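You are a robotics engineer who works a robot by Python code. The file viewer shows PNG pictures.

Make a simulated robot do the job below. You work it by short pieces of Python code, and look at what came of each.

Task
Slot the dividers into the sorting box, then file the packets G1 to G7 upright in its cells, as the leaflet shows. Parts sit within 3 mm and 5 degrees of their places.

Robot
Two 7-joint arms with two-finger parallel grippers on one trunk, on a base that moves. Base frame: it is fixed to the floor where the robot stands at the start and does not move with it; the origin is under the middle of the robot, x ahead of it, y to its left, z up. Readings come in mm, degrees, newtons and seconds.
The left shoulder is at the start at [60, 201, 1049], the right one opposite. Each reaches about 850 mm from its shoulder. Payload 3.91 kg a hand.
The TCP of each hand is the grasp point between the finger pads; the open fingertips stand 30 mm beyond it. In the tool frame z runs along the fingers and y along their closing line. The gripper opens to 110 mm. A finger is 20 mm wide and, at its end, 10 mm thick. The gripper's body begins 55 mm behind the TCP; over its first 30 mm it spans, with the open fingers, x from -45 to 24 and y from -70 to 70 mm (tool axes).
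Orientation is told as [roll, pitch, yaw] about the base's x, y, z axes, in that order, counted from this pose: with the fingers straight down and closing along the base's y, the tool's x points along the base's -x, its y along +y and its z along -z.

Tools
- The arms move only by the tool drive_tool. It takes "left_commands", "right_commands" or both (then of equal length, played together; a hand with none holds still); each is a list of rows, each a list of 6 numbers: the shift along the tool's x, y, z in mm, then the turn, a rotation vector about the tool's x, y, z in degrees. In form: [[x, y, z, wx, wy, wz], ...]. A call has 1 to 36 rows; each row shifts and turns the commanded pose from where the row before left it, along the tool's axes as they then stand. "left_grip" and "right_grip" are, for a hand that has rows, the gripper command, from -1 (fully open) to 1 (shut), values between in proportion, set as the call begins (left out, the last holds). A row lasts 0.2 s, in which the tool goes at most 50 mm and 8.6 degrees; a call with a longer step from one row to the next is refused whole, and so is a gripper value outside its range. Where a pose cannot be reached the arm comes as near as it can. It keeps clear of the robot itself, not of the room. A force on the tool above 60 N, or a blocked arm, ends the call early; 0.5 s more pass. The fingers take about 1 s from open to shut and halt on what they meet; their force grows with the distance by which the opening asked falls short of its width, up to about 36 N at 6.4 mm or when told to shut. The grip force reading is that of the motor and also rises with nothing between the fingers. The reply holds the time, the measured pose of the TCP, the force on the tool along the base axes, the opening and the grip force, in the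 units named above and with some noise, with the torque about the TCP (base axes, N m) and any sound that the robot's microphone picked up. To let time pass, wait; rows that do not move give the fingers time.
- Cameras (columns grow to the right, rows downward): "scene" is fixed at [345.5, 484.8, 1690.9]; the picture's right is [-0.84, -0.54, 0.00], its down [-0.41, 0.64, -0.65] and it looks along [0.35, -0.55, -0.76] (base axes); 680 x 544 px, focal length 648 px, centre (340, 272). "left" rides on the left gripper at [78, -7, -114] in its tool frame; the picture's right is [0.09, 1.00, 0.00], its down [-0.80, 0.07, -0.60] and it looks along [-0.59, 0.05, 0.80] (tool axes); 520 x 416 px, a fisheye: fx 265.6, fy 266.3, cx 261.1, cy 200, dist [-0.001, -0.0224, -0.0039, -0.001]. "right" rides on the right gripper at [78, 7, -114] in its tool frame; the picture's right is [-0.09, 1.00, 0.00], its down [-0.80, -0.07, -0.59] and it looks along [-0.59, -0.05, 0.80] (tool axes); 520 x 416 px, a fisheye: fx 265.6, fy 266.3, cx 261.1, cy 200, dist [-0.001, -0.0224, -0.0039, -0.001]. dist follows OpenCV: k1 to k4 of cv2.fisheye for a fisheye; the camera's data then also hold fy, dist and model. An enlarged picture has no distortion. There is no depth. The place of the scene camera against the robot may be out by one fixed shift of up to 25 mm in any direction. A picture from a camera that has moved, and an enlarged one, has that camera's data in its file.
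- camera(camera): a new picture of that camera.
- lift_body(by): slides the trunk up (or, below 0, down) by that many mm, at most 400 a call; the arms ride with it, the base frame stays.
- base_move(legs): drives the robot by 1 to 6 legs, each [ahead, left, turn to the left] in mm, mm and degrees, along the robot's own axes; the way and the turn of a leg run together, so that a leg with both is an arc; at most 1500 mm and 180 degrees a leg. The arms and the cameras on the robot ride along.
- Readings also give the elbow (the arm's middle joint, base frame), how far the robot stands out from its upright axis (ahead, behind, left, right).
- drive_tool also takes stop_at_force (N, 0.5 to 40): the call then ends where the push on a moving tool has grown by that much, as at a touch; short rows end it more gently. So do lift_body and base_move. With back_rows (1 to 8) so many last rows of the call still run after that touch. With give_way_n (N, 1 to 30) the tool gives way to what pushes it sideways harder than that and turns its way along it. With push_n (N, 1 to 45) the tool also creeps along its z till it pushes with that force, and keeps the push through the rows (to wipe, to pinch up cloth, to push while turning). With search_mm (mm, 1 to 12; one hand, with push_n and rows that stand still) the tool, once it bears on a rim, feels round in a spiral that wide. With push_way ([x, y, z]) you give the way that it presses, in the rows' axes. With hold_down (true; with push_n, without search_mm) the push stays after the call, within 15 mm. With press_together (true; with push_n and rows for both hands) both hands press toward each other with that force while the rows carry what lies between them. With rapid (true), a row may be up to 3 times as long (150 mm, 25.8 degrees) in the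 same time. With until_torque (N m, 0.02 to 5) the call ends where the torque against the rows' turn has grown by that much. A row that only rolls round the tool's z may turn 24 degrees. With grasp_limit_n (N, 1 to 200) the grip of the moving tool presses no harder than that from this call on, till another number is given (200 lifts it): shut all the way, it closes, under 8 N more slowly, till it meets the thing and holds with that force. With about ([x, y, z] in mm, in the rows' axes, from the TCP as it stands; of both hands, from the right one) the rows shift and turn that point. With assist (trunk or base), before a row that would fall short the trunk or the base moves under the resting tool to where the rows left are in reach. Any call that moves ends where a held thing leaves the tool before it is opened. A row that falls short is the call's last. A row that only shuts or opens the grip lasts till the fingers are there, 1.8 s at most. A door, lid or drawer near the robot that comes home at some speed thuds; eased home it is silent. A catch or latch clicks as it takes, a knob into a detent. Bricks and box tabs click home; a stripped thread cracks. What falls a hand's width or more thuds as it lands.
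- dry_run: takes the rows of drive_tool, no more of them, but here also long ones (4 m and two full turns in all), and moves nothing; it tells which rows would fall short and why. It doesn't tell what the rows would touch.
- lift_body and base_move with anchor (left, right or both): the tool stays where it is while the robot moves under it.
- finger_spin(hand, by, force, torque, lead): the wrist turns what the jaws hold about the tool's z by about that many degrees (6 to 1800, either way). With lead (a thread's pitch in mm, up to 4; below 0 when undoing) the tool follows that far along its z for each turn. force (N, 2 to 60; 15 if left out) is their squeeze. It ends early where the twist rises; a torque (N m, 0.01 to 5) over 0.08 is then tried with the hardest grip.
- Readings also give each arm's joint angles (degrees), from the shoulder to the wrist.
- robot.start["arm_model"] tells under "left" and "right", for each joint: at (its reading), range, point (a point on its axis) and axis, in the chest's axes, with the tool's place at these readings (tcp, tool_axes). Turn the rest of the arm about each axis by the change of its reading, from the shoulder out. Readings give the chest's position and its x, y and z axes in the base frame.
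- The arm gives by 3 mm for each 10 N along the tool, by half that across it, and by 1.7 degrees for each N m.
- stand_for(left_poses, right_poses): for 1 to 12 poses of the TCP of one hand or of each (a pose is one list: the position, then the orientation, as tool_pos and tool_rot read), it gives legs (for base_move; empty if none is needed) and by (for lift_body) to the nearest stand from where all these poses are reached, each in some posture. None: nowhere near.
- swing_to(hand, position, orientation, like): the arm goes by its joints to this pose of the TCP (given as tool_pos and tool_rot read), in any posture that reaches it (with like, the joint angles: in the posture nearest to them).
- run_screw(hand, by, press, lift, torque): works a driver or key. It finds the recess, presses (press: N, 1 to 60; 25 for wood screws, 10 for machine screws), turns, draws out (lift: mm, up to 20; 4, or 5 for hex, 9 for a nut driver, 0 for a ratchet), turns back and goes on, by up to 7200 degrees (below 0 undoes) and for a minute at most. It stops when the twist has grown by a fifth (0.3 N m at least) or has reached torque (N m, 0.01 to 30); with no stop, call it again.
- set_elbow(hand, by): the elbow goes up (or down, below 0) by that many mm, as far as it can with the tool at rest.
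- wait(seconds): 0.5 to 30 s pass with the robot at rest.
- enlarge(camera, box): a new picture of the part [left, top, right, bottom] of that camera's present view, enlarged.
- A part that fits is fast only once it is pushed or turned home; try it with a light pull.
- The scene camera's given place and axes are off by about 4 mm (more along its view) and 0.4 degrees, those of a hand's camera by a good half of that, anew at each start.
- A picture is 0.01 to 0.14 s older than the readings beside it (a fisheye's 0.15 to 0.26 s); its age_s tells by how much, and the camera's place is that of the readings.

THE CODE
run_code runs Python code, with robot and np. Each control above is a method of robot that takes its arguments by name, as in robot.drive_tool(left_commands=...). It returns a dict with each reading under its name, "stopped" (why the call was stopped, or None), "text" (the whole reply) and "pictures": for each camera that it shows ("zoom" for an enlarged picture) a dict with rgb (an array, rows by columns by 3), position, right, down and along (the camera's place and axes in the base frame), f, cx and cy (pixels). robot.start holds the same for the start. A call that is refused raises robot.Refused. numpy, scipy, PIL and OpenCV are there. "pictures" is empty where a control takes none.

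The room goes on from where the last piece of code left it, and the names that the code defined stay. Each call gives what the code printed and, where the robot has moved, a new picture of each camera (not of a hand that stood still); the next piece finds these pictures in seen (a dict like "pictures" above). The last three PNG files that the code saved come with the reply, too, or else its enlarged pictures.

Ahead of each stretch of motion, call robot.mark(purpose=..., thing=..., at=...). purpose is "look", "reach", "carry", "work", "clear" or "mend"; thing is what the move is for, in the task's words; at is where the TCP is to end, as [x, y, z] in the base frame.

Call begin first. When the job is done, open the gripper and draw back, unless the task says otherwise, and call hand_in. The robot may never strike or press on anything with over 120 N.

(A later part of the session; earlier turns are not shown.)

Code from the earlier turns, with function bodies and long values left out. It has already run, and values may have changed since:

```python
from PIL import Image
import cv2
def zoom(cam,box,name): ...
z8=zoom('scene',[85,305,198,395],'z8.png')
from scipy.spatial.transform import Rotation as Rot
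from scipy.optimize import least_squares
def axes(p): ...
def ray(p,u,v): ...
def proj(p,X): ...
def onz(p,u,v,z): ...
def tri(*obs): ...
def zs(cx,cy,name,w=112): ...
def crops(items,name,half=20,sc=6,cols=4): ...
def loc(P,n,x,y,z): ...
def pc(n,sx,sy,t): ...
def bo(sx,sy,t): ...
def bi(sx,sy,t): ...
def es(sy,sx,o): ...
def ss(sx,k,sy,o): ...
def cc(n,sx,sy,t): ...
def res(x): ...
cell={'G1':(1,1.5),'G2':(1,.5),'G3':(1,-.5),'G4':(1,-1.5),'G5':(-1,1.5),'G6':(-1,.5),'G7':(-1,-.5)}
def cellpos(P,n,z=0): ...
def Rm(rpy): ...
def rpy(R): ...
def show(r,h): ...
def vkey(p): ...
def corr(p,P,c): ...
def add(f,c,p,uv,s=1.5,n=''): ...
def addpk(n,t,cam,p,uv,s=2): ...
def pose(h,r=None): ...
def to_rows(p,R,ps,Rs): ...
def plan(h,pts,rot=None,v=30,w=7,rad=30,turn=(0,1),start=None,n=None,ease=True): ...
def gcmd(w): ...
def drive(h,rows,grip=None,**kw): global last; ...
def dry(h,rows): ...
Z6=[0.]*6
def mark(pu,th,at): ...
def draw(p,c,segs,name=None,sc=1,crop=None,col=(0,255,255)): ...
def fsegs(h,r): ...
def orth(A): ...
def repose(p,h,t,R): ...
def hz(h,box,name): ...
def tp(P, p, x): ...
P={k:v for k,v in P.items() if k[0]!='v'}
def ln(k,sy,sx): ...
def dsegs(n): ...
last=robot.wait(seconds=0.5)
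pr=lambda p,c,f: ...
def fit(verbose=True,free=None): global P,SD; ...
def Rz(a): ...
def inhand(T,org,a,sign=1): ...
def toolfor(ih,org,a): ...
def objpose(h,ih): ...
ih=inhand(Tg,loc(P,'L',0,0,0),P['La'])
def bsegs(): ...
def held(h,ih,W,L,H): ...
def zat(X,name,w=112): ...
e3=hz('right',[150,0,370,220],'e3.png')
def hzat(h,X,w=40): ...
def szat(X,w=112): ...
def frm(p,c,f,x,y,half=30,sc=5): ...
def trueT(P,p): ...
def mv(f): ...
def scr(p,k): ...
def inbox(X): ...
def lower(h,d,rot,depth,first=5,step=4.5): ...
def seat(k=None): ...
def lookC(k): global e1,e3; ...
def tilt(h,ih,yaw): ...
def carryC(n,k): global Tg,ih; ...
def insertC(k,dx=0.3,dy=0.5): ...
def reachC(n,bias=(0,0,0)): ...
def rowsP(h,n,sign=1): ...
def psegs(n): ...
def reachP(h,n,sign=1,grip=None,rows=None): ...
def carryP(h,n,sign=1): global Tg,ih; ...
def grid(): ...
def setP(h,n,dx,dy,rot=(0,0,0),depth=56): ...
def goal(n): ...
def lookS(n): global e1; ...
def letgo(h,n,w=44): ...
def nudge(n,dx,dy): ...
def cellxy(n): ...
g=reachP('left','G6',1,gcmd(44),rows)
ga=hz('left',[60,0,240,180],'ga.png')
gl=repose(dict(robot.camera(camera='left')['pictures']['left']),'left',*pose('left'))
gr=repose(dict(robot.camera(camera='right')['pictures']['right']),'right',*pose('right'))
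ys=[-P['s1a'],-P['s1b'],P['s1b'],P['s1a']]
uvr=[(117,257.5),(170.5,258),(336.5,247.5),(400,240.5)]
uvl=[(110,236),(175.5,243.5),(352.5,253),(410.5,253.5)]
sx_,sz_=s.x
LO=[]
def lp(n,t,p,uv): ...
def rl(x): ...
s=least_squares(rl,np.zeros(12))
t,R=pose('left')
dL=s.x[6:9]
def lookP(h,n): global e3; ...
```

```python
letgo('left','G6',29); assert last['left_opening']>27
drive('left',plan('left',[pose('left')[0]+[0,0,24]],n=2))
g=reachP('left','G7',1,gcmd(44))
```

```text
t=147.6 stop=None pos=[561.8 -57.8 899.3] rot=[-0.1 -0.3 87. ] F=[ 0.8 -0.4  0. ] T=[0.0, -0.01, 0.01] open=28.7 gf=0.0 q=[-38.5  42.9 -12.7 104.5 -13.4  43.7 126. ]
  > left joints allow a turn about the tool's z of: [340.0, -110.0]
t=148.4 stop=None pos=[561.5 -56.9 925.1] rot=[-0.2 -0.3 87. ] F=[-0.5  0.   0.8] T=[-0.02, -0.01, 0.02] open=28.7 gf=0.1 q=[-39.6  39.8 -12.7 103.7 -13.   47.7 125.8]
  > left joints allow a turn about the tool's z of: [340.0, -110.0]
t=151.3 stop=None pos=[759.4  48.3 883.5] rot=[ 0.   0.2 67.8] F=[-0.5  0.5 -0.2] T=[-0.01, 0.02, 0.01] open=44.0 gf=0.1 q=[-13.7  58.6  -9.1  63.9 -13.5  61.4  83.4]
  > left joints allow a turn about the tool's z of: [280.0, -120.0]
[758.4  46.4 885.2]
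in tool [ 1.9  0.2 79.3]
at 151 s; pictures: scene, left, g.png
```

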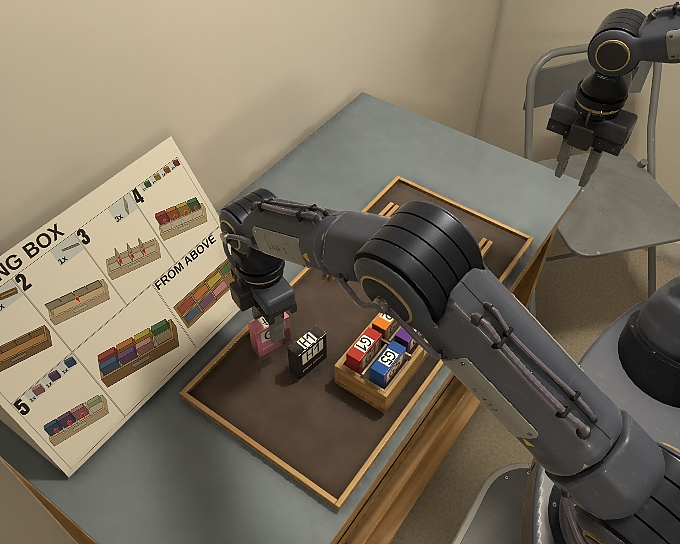

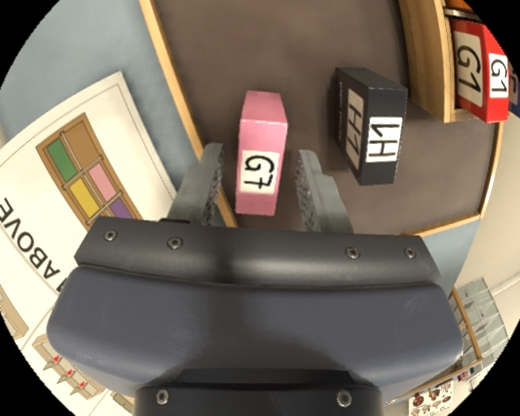

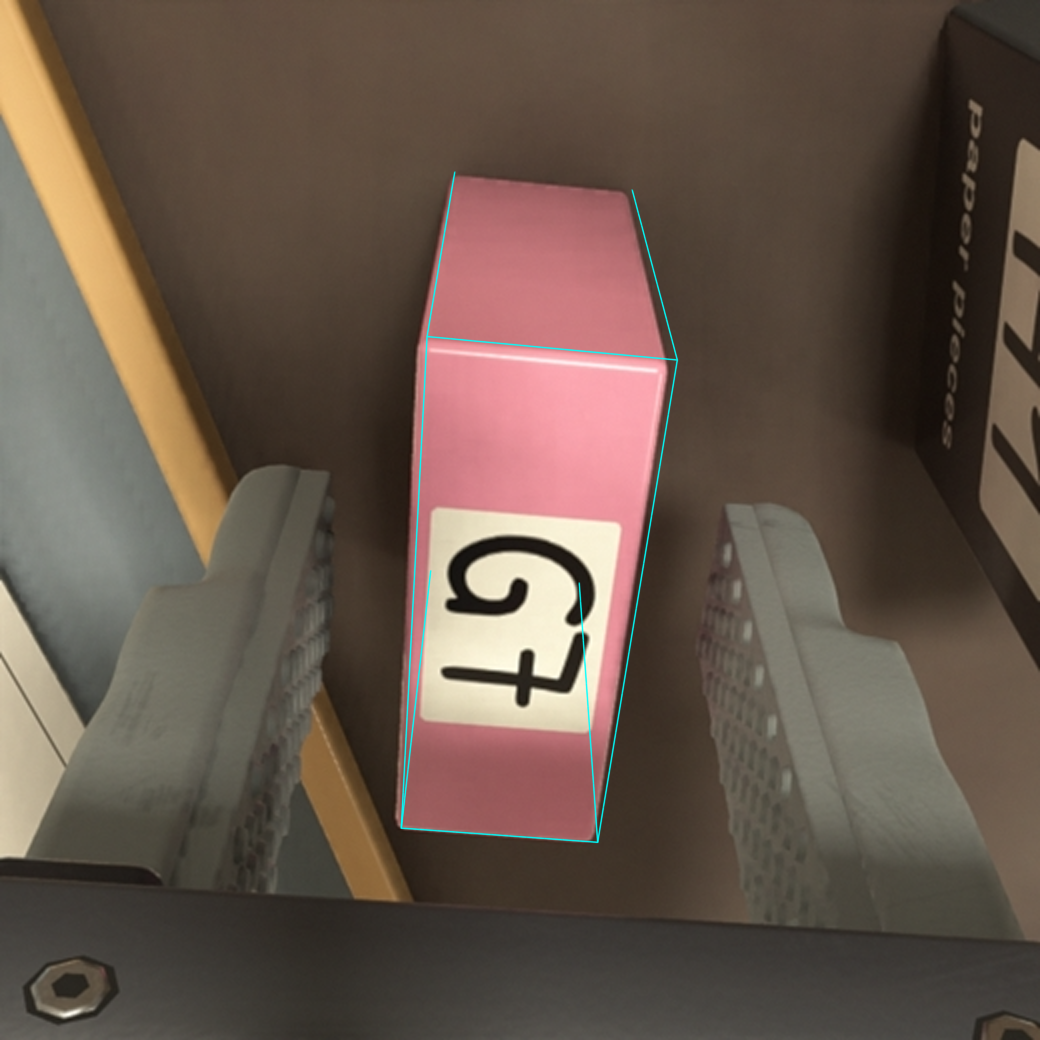

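```python
carryP('left','G7'); lookP('left','G7')
e1=szat(loc(P,'b',*cellxy('G7'),85)); draw(e1,'s',held('left',ih,P['pW'],P['pL'],P['pH'])+goal('G6'),'e1.png',2,(60,60,560,540))
```

```text
t=153.2 stop=None pos=[759.   48.6 883.7] rot=[ 0.1  0.3 67.8] F=[0.1 0.7 0.3] T=[-0.02, 0.02, -0.03] open=22.8 gf=13.6 q=[-13.6  58.6  -9.   63.9 -13.4  61.5  83.2]
  > left joints allow a turn about the tool's z of: [280.0, -120.0]
[ 1.8  0.  79.4]
t=157.5 stop=None pos=[ 558.  -123.   951.4] rot=[ 0.1  0.6 87.3] F=[-0.5  0.1 -0.9] T=[0.01, 0.0, 0.03] open=22.8 gf=13.3 q=[-45.3  43.3 -10.5  95.4 -10.3  54.1 131. ]
  > left joints allow a turn about the tool's z of: [340.0, -90.0]
18 (array([-20.7, -36.8,  67.8]), array([-0.3,  0.1,  0. ])) (-19.8, np.float64(-33.96289596822184))
at 158 s; pictures: scene, left, e3.png, e1.png
```

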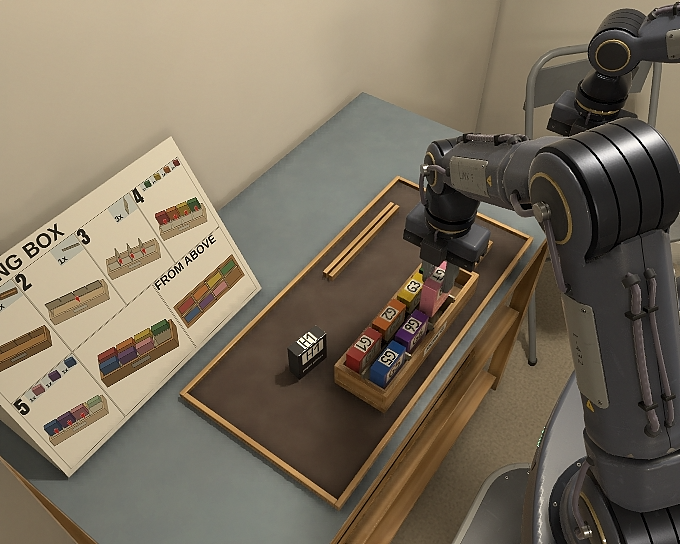

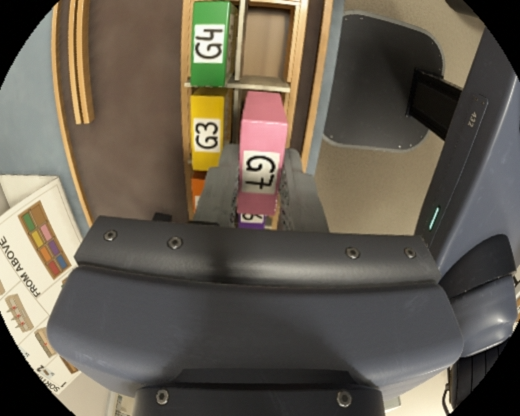

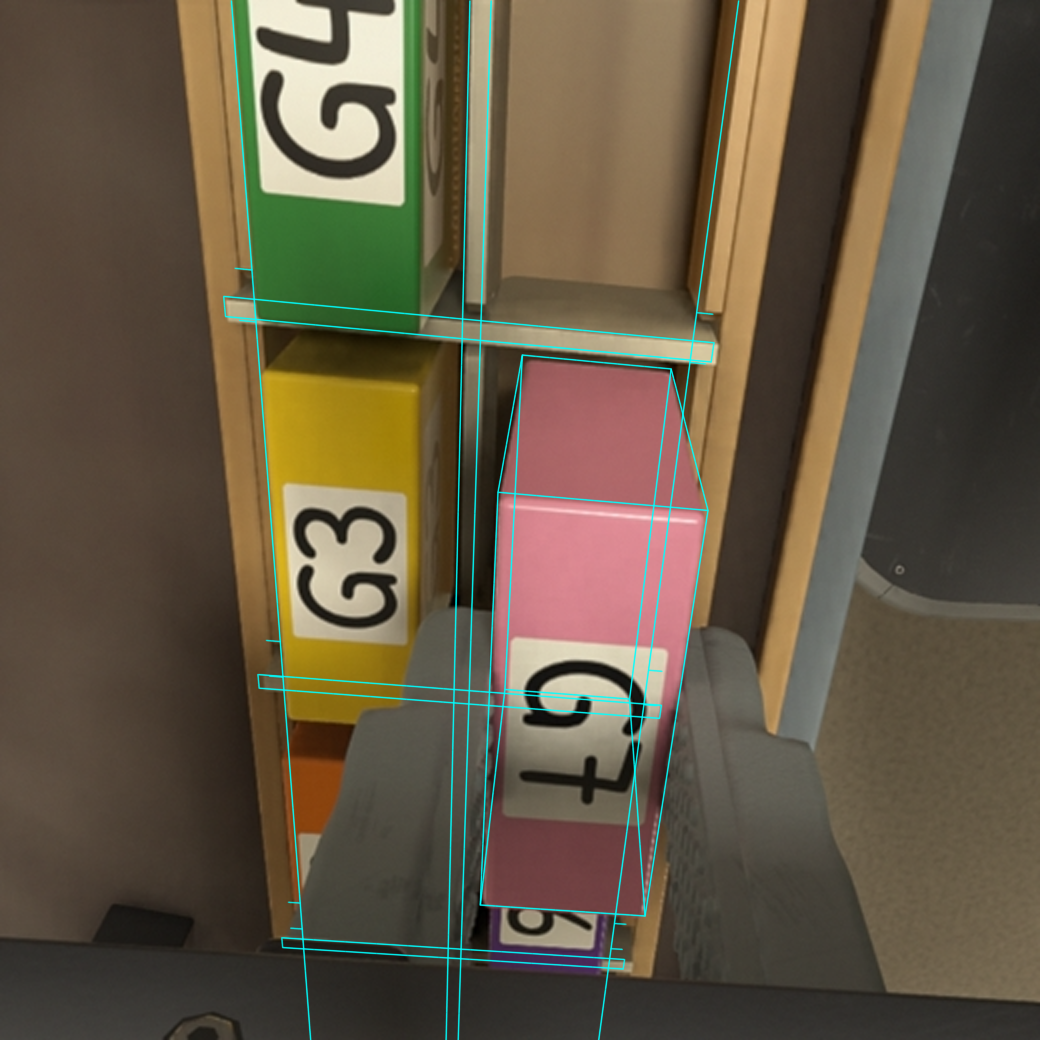

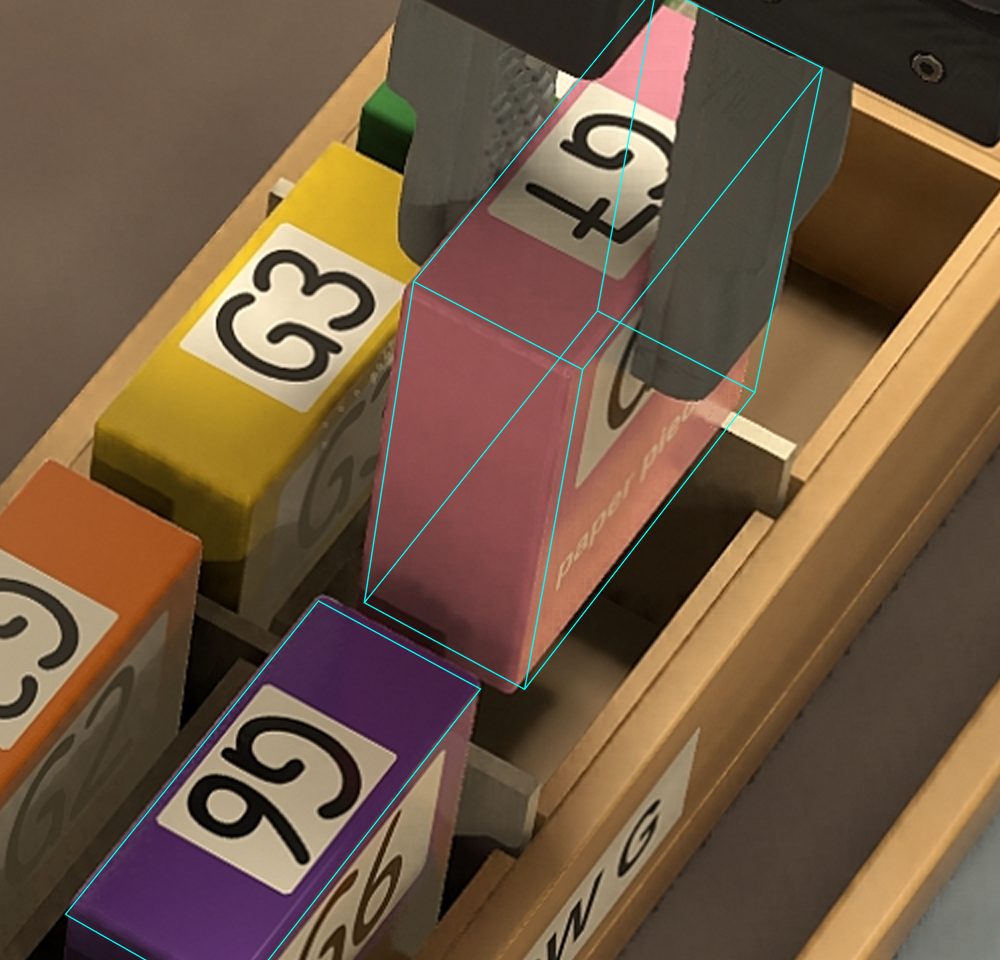

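```python
drive('left',lower('left',(0.2,2.1),(0,0,0),57.5,first=3,step=5),stop_at_force=4); print(objpose('left',ih)); lookS('G7')
```

```text
t=160.6 stop=stopped in row 12 (left hand): the force on the tool changed by as much as was asked; the commanded pose now lies on the row's line, as far along as the tool got pos=[ 557.7 -119.3  897.2] rot=[ 0.1  0.6 87.3] F=[-0.2  0.1  0.7] T=[0.02, -0.06, -0.01] open=22.8 gf=13.0 q=[-43.1  48.5 -10.3  98.2 -11.4  45.8 131.4]
  > left joints allow a turn about the tool's z of: [340.0, -90.0]
  > stopped in row 12 (left hand): the force on the tool changed by as much as was asked; the commanded pose now lies on the row's line, as far along as the tool got
(array([-21.1, -33.1,  13.6]), array([-0.3,  0.1,  0. ]))
at 161 s; pictures: scene, left, e1.png
```

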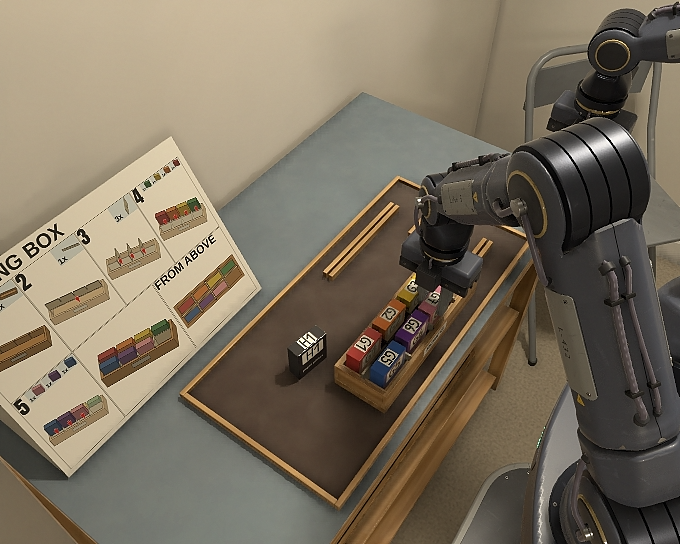

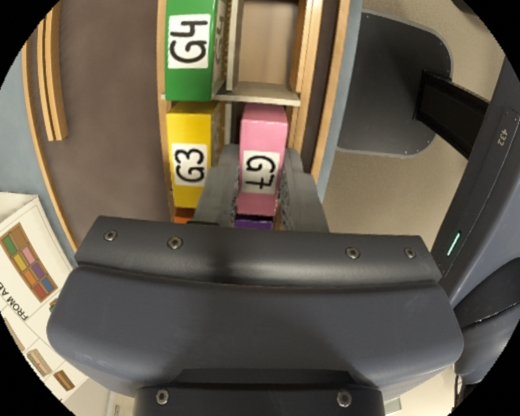

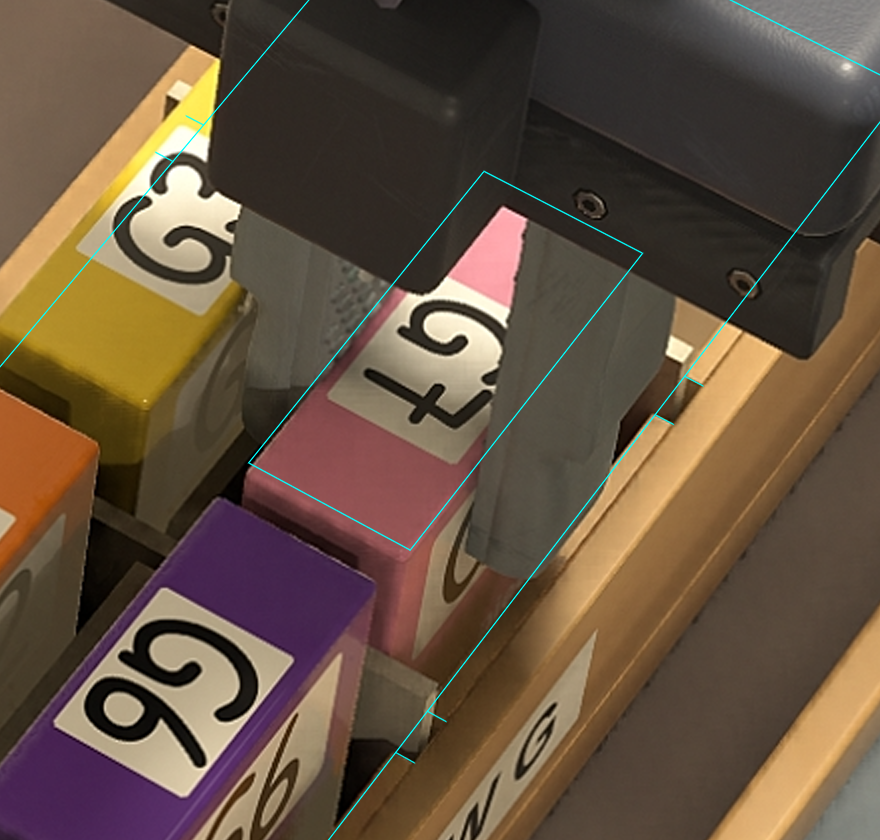

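```python
parkL=np.array([410,380,1030.])
mark('clear','packet G7',parkL)
drive('left',[Z6],gcmd(28.5)); assert last['left_opening']>26.5
drive('left',plan('left',[pose('left')[0]+[0,0,26]],n=2))
t0=pose('left')[0]
drive('left',plan('left',[t0+[0,0,60],parkL],v=42,rad=45),-1.0)
allg=sum([goal(n) for n in cell],[])
F=[szat(loc(P,'b',0,y,65)) for y in(90,0,-90)]
for i,f in enumerate(F): draw(f,'s',allg,'F%d.png'%i,2)
```

```text
t=162.0 stop=None pos=[ 558.1 -119.1  898.3] rot=[-0.2  0.  87.2] F=[-0.5 -0.5 -0.1] T=[0.01, 0.0, -0.03] open=28.3 gf=0.0 q=[-43.6  48.5 -10.6  98.3 -11.7  45.8 131.9]
  > left joints allow a turn about the tool's z of: [340.0, -90.0]
t=163.4 stop=None pos=[ 557.5 -118.3  921.6] rot=[-0.2  0.  87.2] F=[-0.2  0.3  0.4] T=[-0.02, 0.0, 0.02] open=28.3 gf=0.0 q=[-44.3  45.7 -10.7  97.5 -11.3  49.6 131.5]
  > left joints allow a turn about the tool's z of: [340.0, -90.0]
t=167.9 stop=None pos=[ 409.1  380.7 1026.5] rot=[-0.4  0.3 87.1] F=[ 0.  -0.2  0.1] T=[0.01, 0.0, -0.01] open=109.6 gf=0.1 q=[-13.6 -10.8 -48.2 110.7 -26.   66.5  60.5]
  > left joints allow a turn about the tool's z of: [270.0, -110.0]
at 168 s; pictures: scene, left, F0.png, F1.png, F2.png
```

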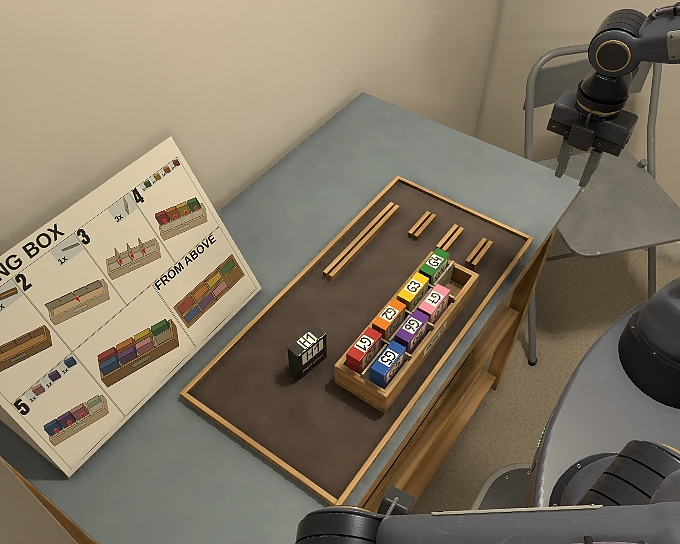

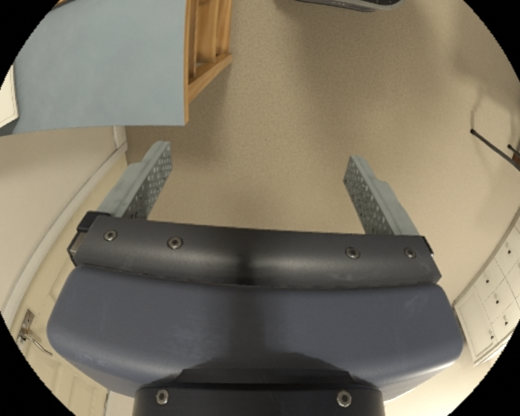

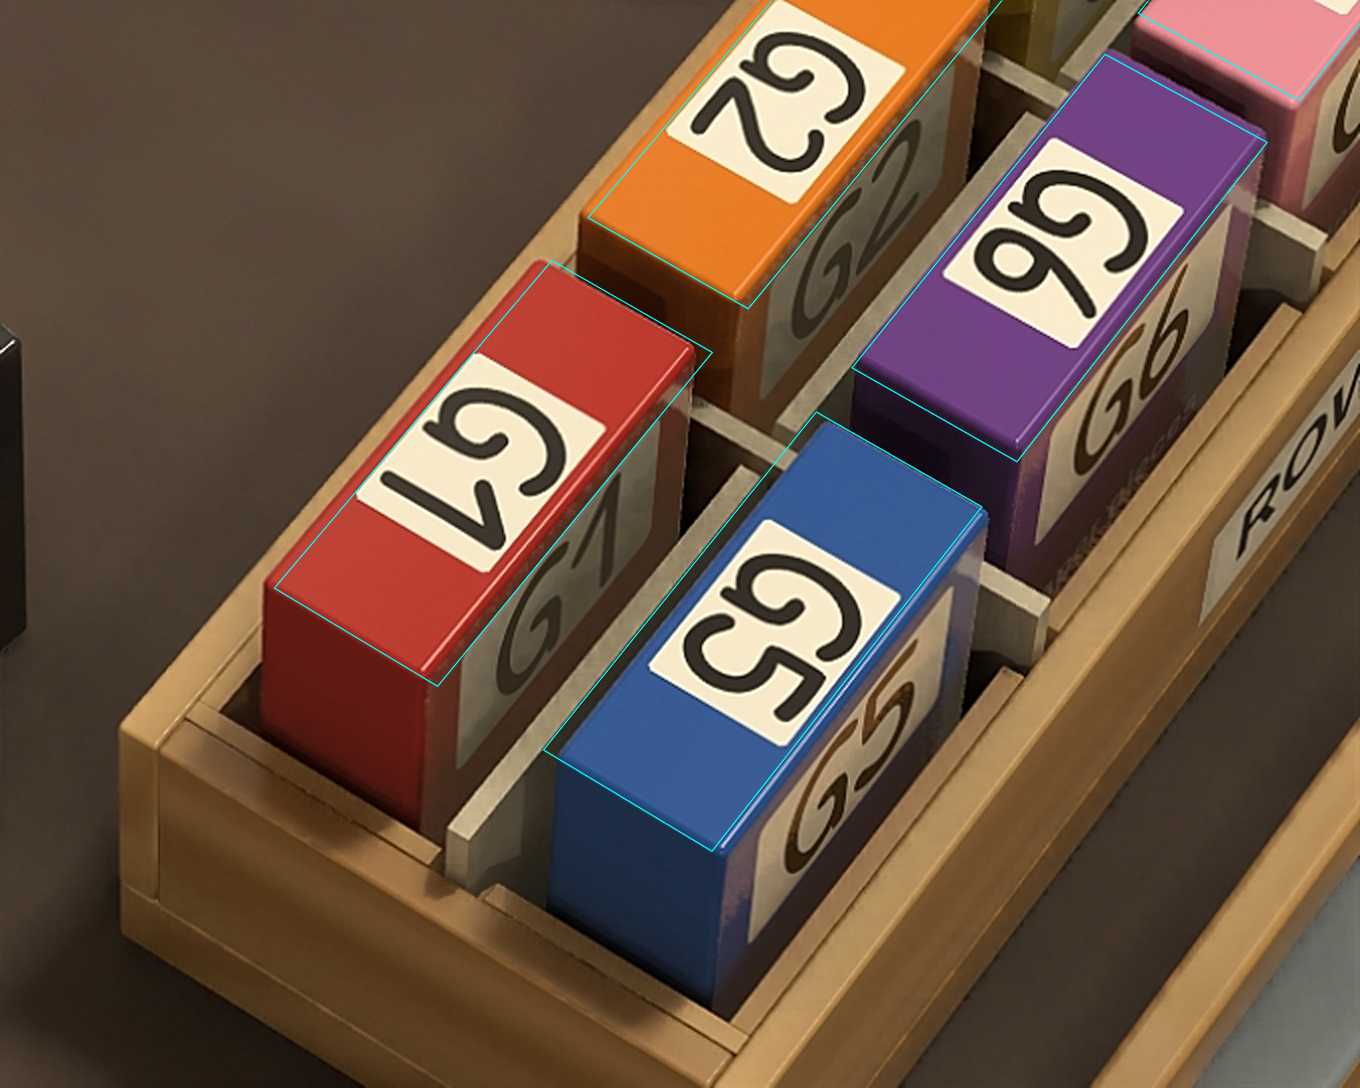

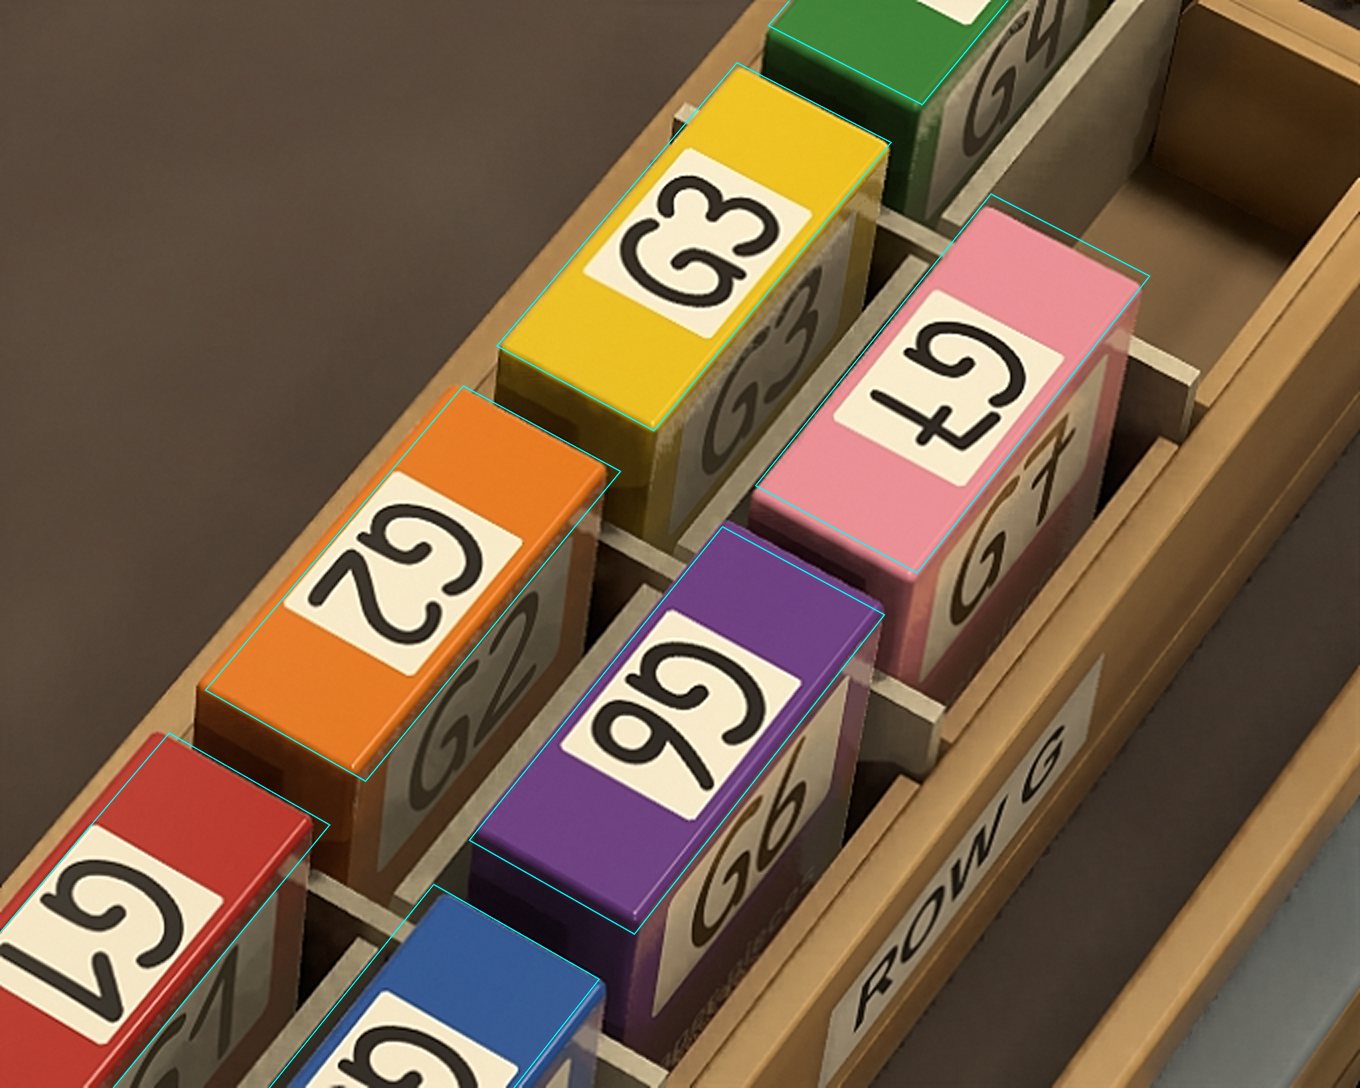

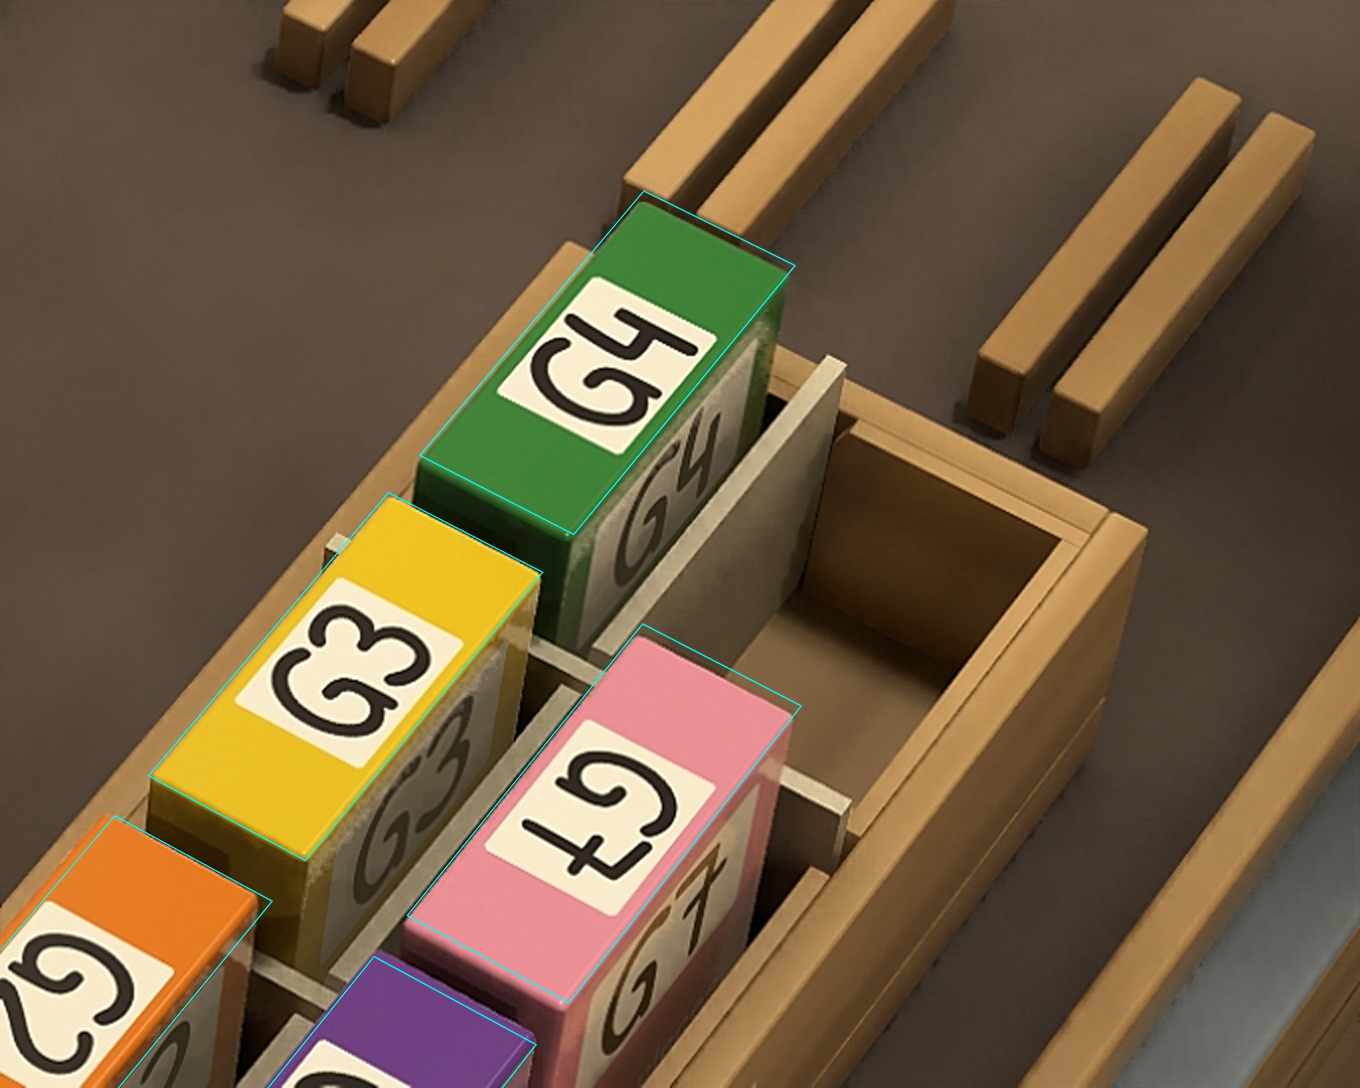

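```python
lab={'G1':(0,[(477,352),(608,428),(487,574),(355,494)]),'G5':(0,[(766,518),(902,596),(783,747),(647,666)]),'G2':(1,[(396,471),(523,541),(411,678),(283,604)]),'G6':(1,[(672,608),(803,681),(692,822),(559,746)]),'G3':(1,[(688,148),(813,212),(707,339),(582,271)]),'G7':(1,[(936,288),(1064,356),(961,487),(832,417)]),'G4':(2,[(596,276),(718,337),(618,455),(496,391)])}
with np.printoptions(precision=2):
  for n,(i,q) in lab.items():
    X=np.array([inbox(onz(corr(F[i],P,'s'),u/2,v/2,P['z0']+P['bF']+P['pH'])) for u,v in q]); d=X[3]+X[2]-X[0]-X[1]
    print(n,X.mean(0)[:2]-[cell[n][0]*19.5,cell[n][1]*P['pitch']],round(float(np.degrees(np.arctan2(-d[0],d[1]))),1))
  for p,uv,f in[(F[0],(219,713),bi(1,1,1)),(F[0],(731,1021),bi(-1,1,1)),(F[2],(1062,541),bi(-1,-1,1))]:
    print('box corner',inbox(onz(corr(p,P,'s'),uv[0]/2,uv[1]/2,P['z0']+P['bH']))-inbox(f(P)))
  # leaflet: projective camera from box corners and packet tops
  W,L,H=P['bW']/2,P['bL']/2,P['bH']
  XX=np.array([(-W,L,H),(-W,L,0),(-W,-L,H),(-W,-L,0),(W,-L,H),(W,-L,0),(W,L,H)]); uv=np.array([(98,450),(136,497),(534,204),(566,247),(517,86),(550,130),(77,326)])
  A=[];b=[]
  for X,(u,v) in zip(XX,uv):
    A+=[[*X,1,0,0,0,0,*(-u*X)],[0,0,0,0,*X,1,*(-v*X)]]; b+=[u,v]
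  M=np.r_[np.linalg.lstsq(np.array(A),np.array(b,float),rcond=None)[0],1].reshape(3,4)
  def pz(X): q=M@np.r_[X,1]; return q[:2]/q[2]
  for nm,xy,t in[('long divider end',(0,-137),(514,143)),('G4 top corner',(31.5,-132),(484,86)),('G5 top corner',(-31.5,132),(91,390))]:
    s=least_squares(lambda z:pz([*xy,z[0]])-t,[60]); print(nm,s.x,s.fun)
print('as built',P['bF']+P['lH'],P['bF']+P['pH'])
e1=szat(loc(P,'H1',0,0,35)); draw(e1,'s',psegs('H1'),'e1.png')
```

```text
G1 [2.26 0.19] -0.2
G5 [-0.98 -0.05] -0.1
G2 [2.04 0.13] 0.1
G6 [ 1.03 -1.7 ] -0.2
G3 [ 0.2  -0.15] -0.4
G7 [0.37 1.58] -0.0
G4 [0.08 1.09] -0.7
box corner [0.1  0.16 0.  ]
box corner [ 0.31 -0.36 -0.  ]
box corner [0.32 0.33 0.  ]
long divider end [55.42] [-1.85  1.39]
G4 top corner [79.02] [-0.72  0.53]
G5 top corner [80.54] [-1.22  0.99]
as built 59.120877052474654 78.67777958734551
at 168 s; pictures: e1.png
```

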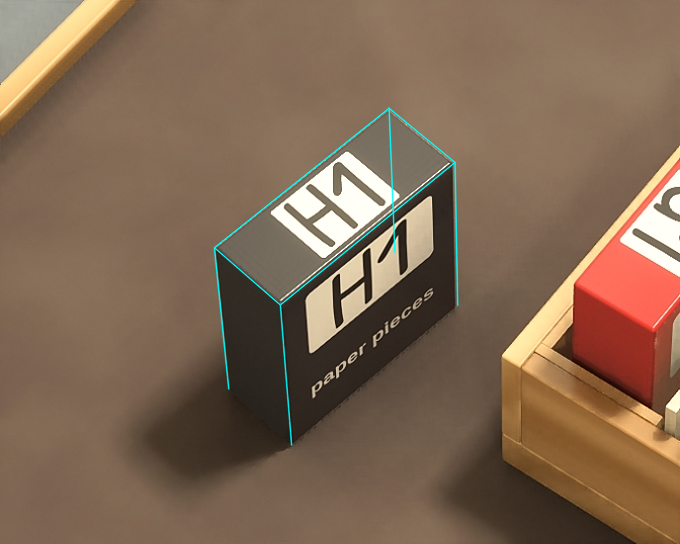

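```python
sc_=5; im=cv2.resize(z8['rgb'],None,fx=sc_,fy=sc_,interpolation=cv2.INTER_CUBIC).copy()
for X in [(-1.5,-137,59.1),(1.5,-137,59.1),(-40,-69.5,59.1),(-40,-66.5,59.1),(-37.5,-134.5,49.15),(-31.4,-63.9,78.7),(7.6,-131.8,78.7)]:
    cv2.circle(im,tuple(int(v) for v in pz(X)*sc_),3,(0,255,255),-1)
Image.fromarray(im[100*sc_:275*sc_,385*sc_:560*sc_]).save('lf.png')
draw(F[2],'s',[[loc(P,'b',-1,-134.5,z),loc(P,'b',-1,-115,z)] for z in(13.8,)]+[[loc(P,'b',-20,-134.4,13.8),loc(P,'b',-37,-134.4,13.8)]],'fl.png',4,(330,160,560,380))
```

```text
at 168 s; pictures: lf.png, fl.png
```

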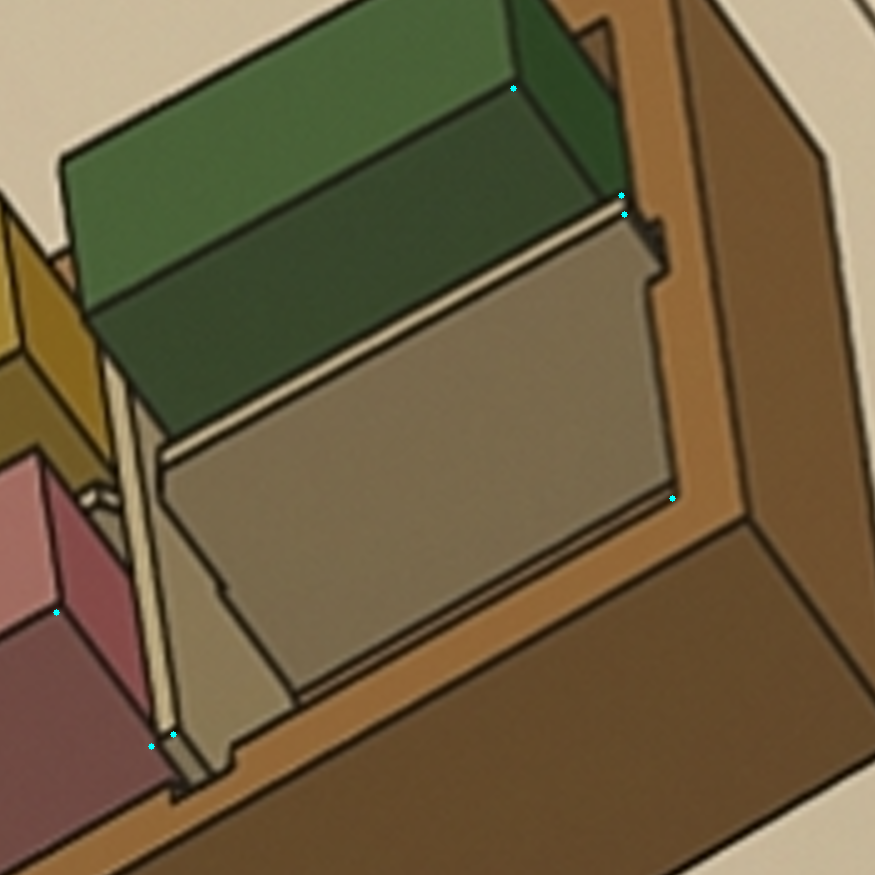

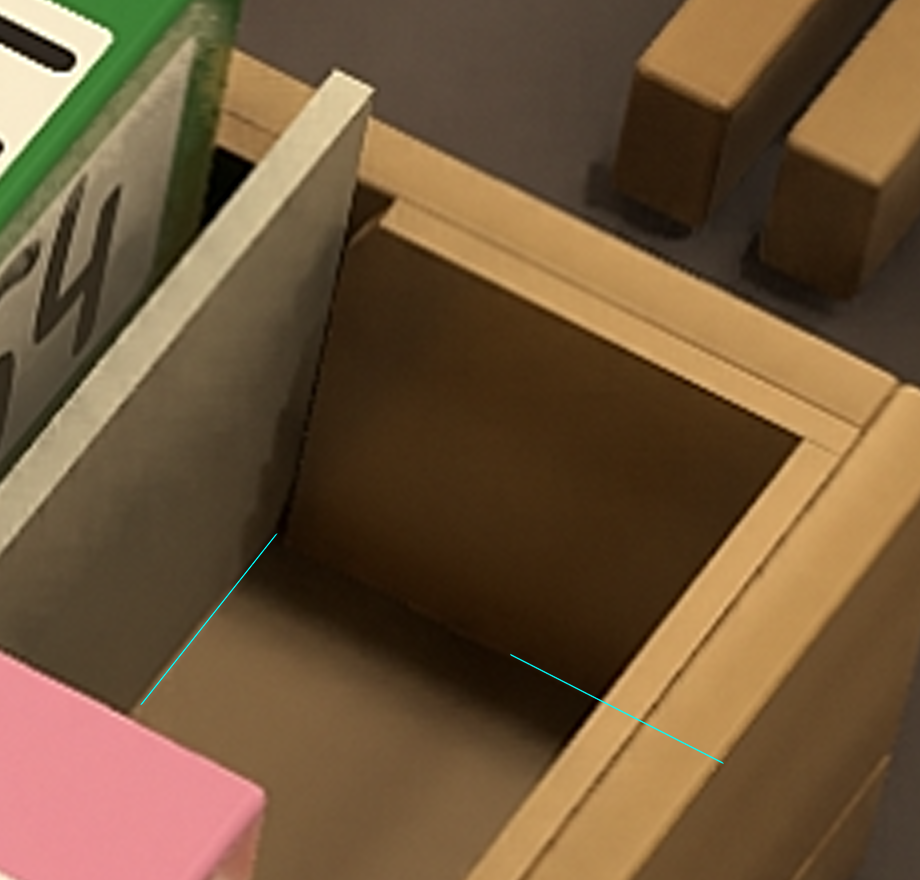

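```python
mark('clear','sorting box',pose('right')[0]); drive('right',[Z6],-1.0)
```

```text
t=169.1 stop=None pos=[ 458.3 -371.6 1025.9] rot=[ 0.3  0.2 87.4] F=[ 0.  -0.6 -0.8] T=[0.0, -0.03, 0.01] open=110.1 gf=0.0 q=[  7.9  -6.    1.5 120.8 -22.   64.8 -84.4]
  > right joints allow a turn about the tool's z of: [260.0, -90.0]
at 169 s; pictures: scene, right
```

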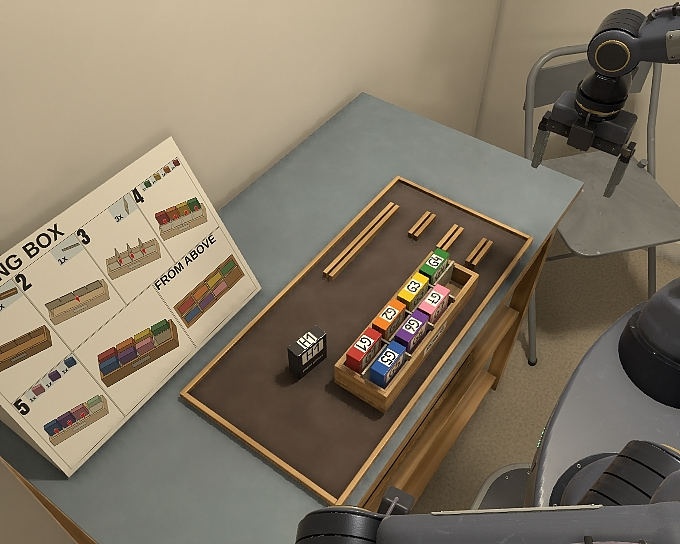

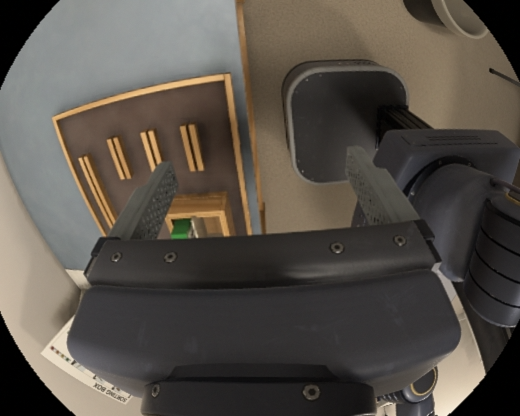

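Request:
hand_in()

```text
Handed in.
```

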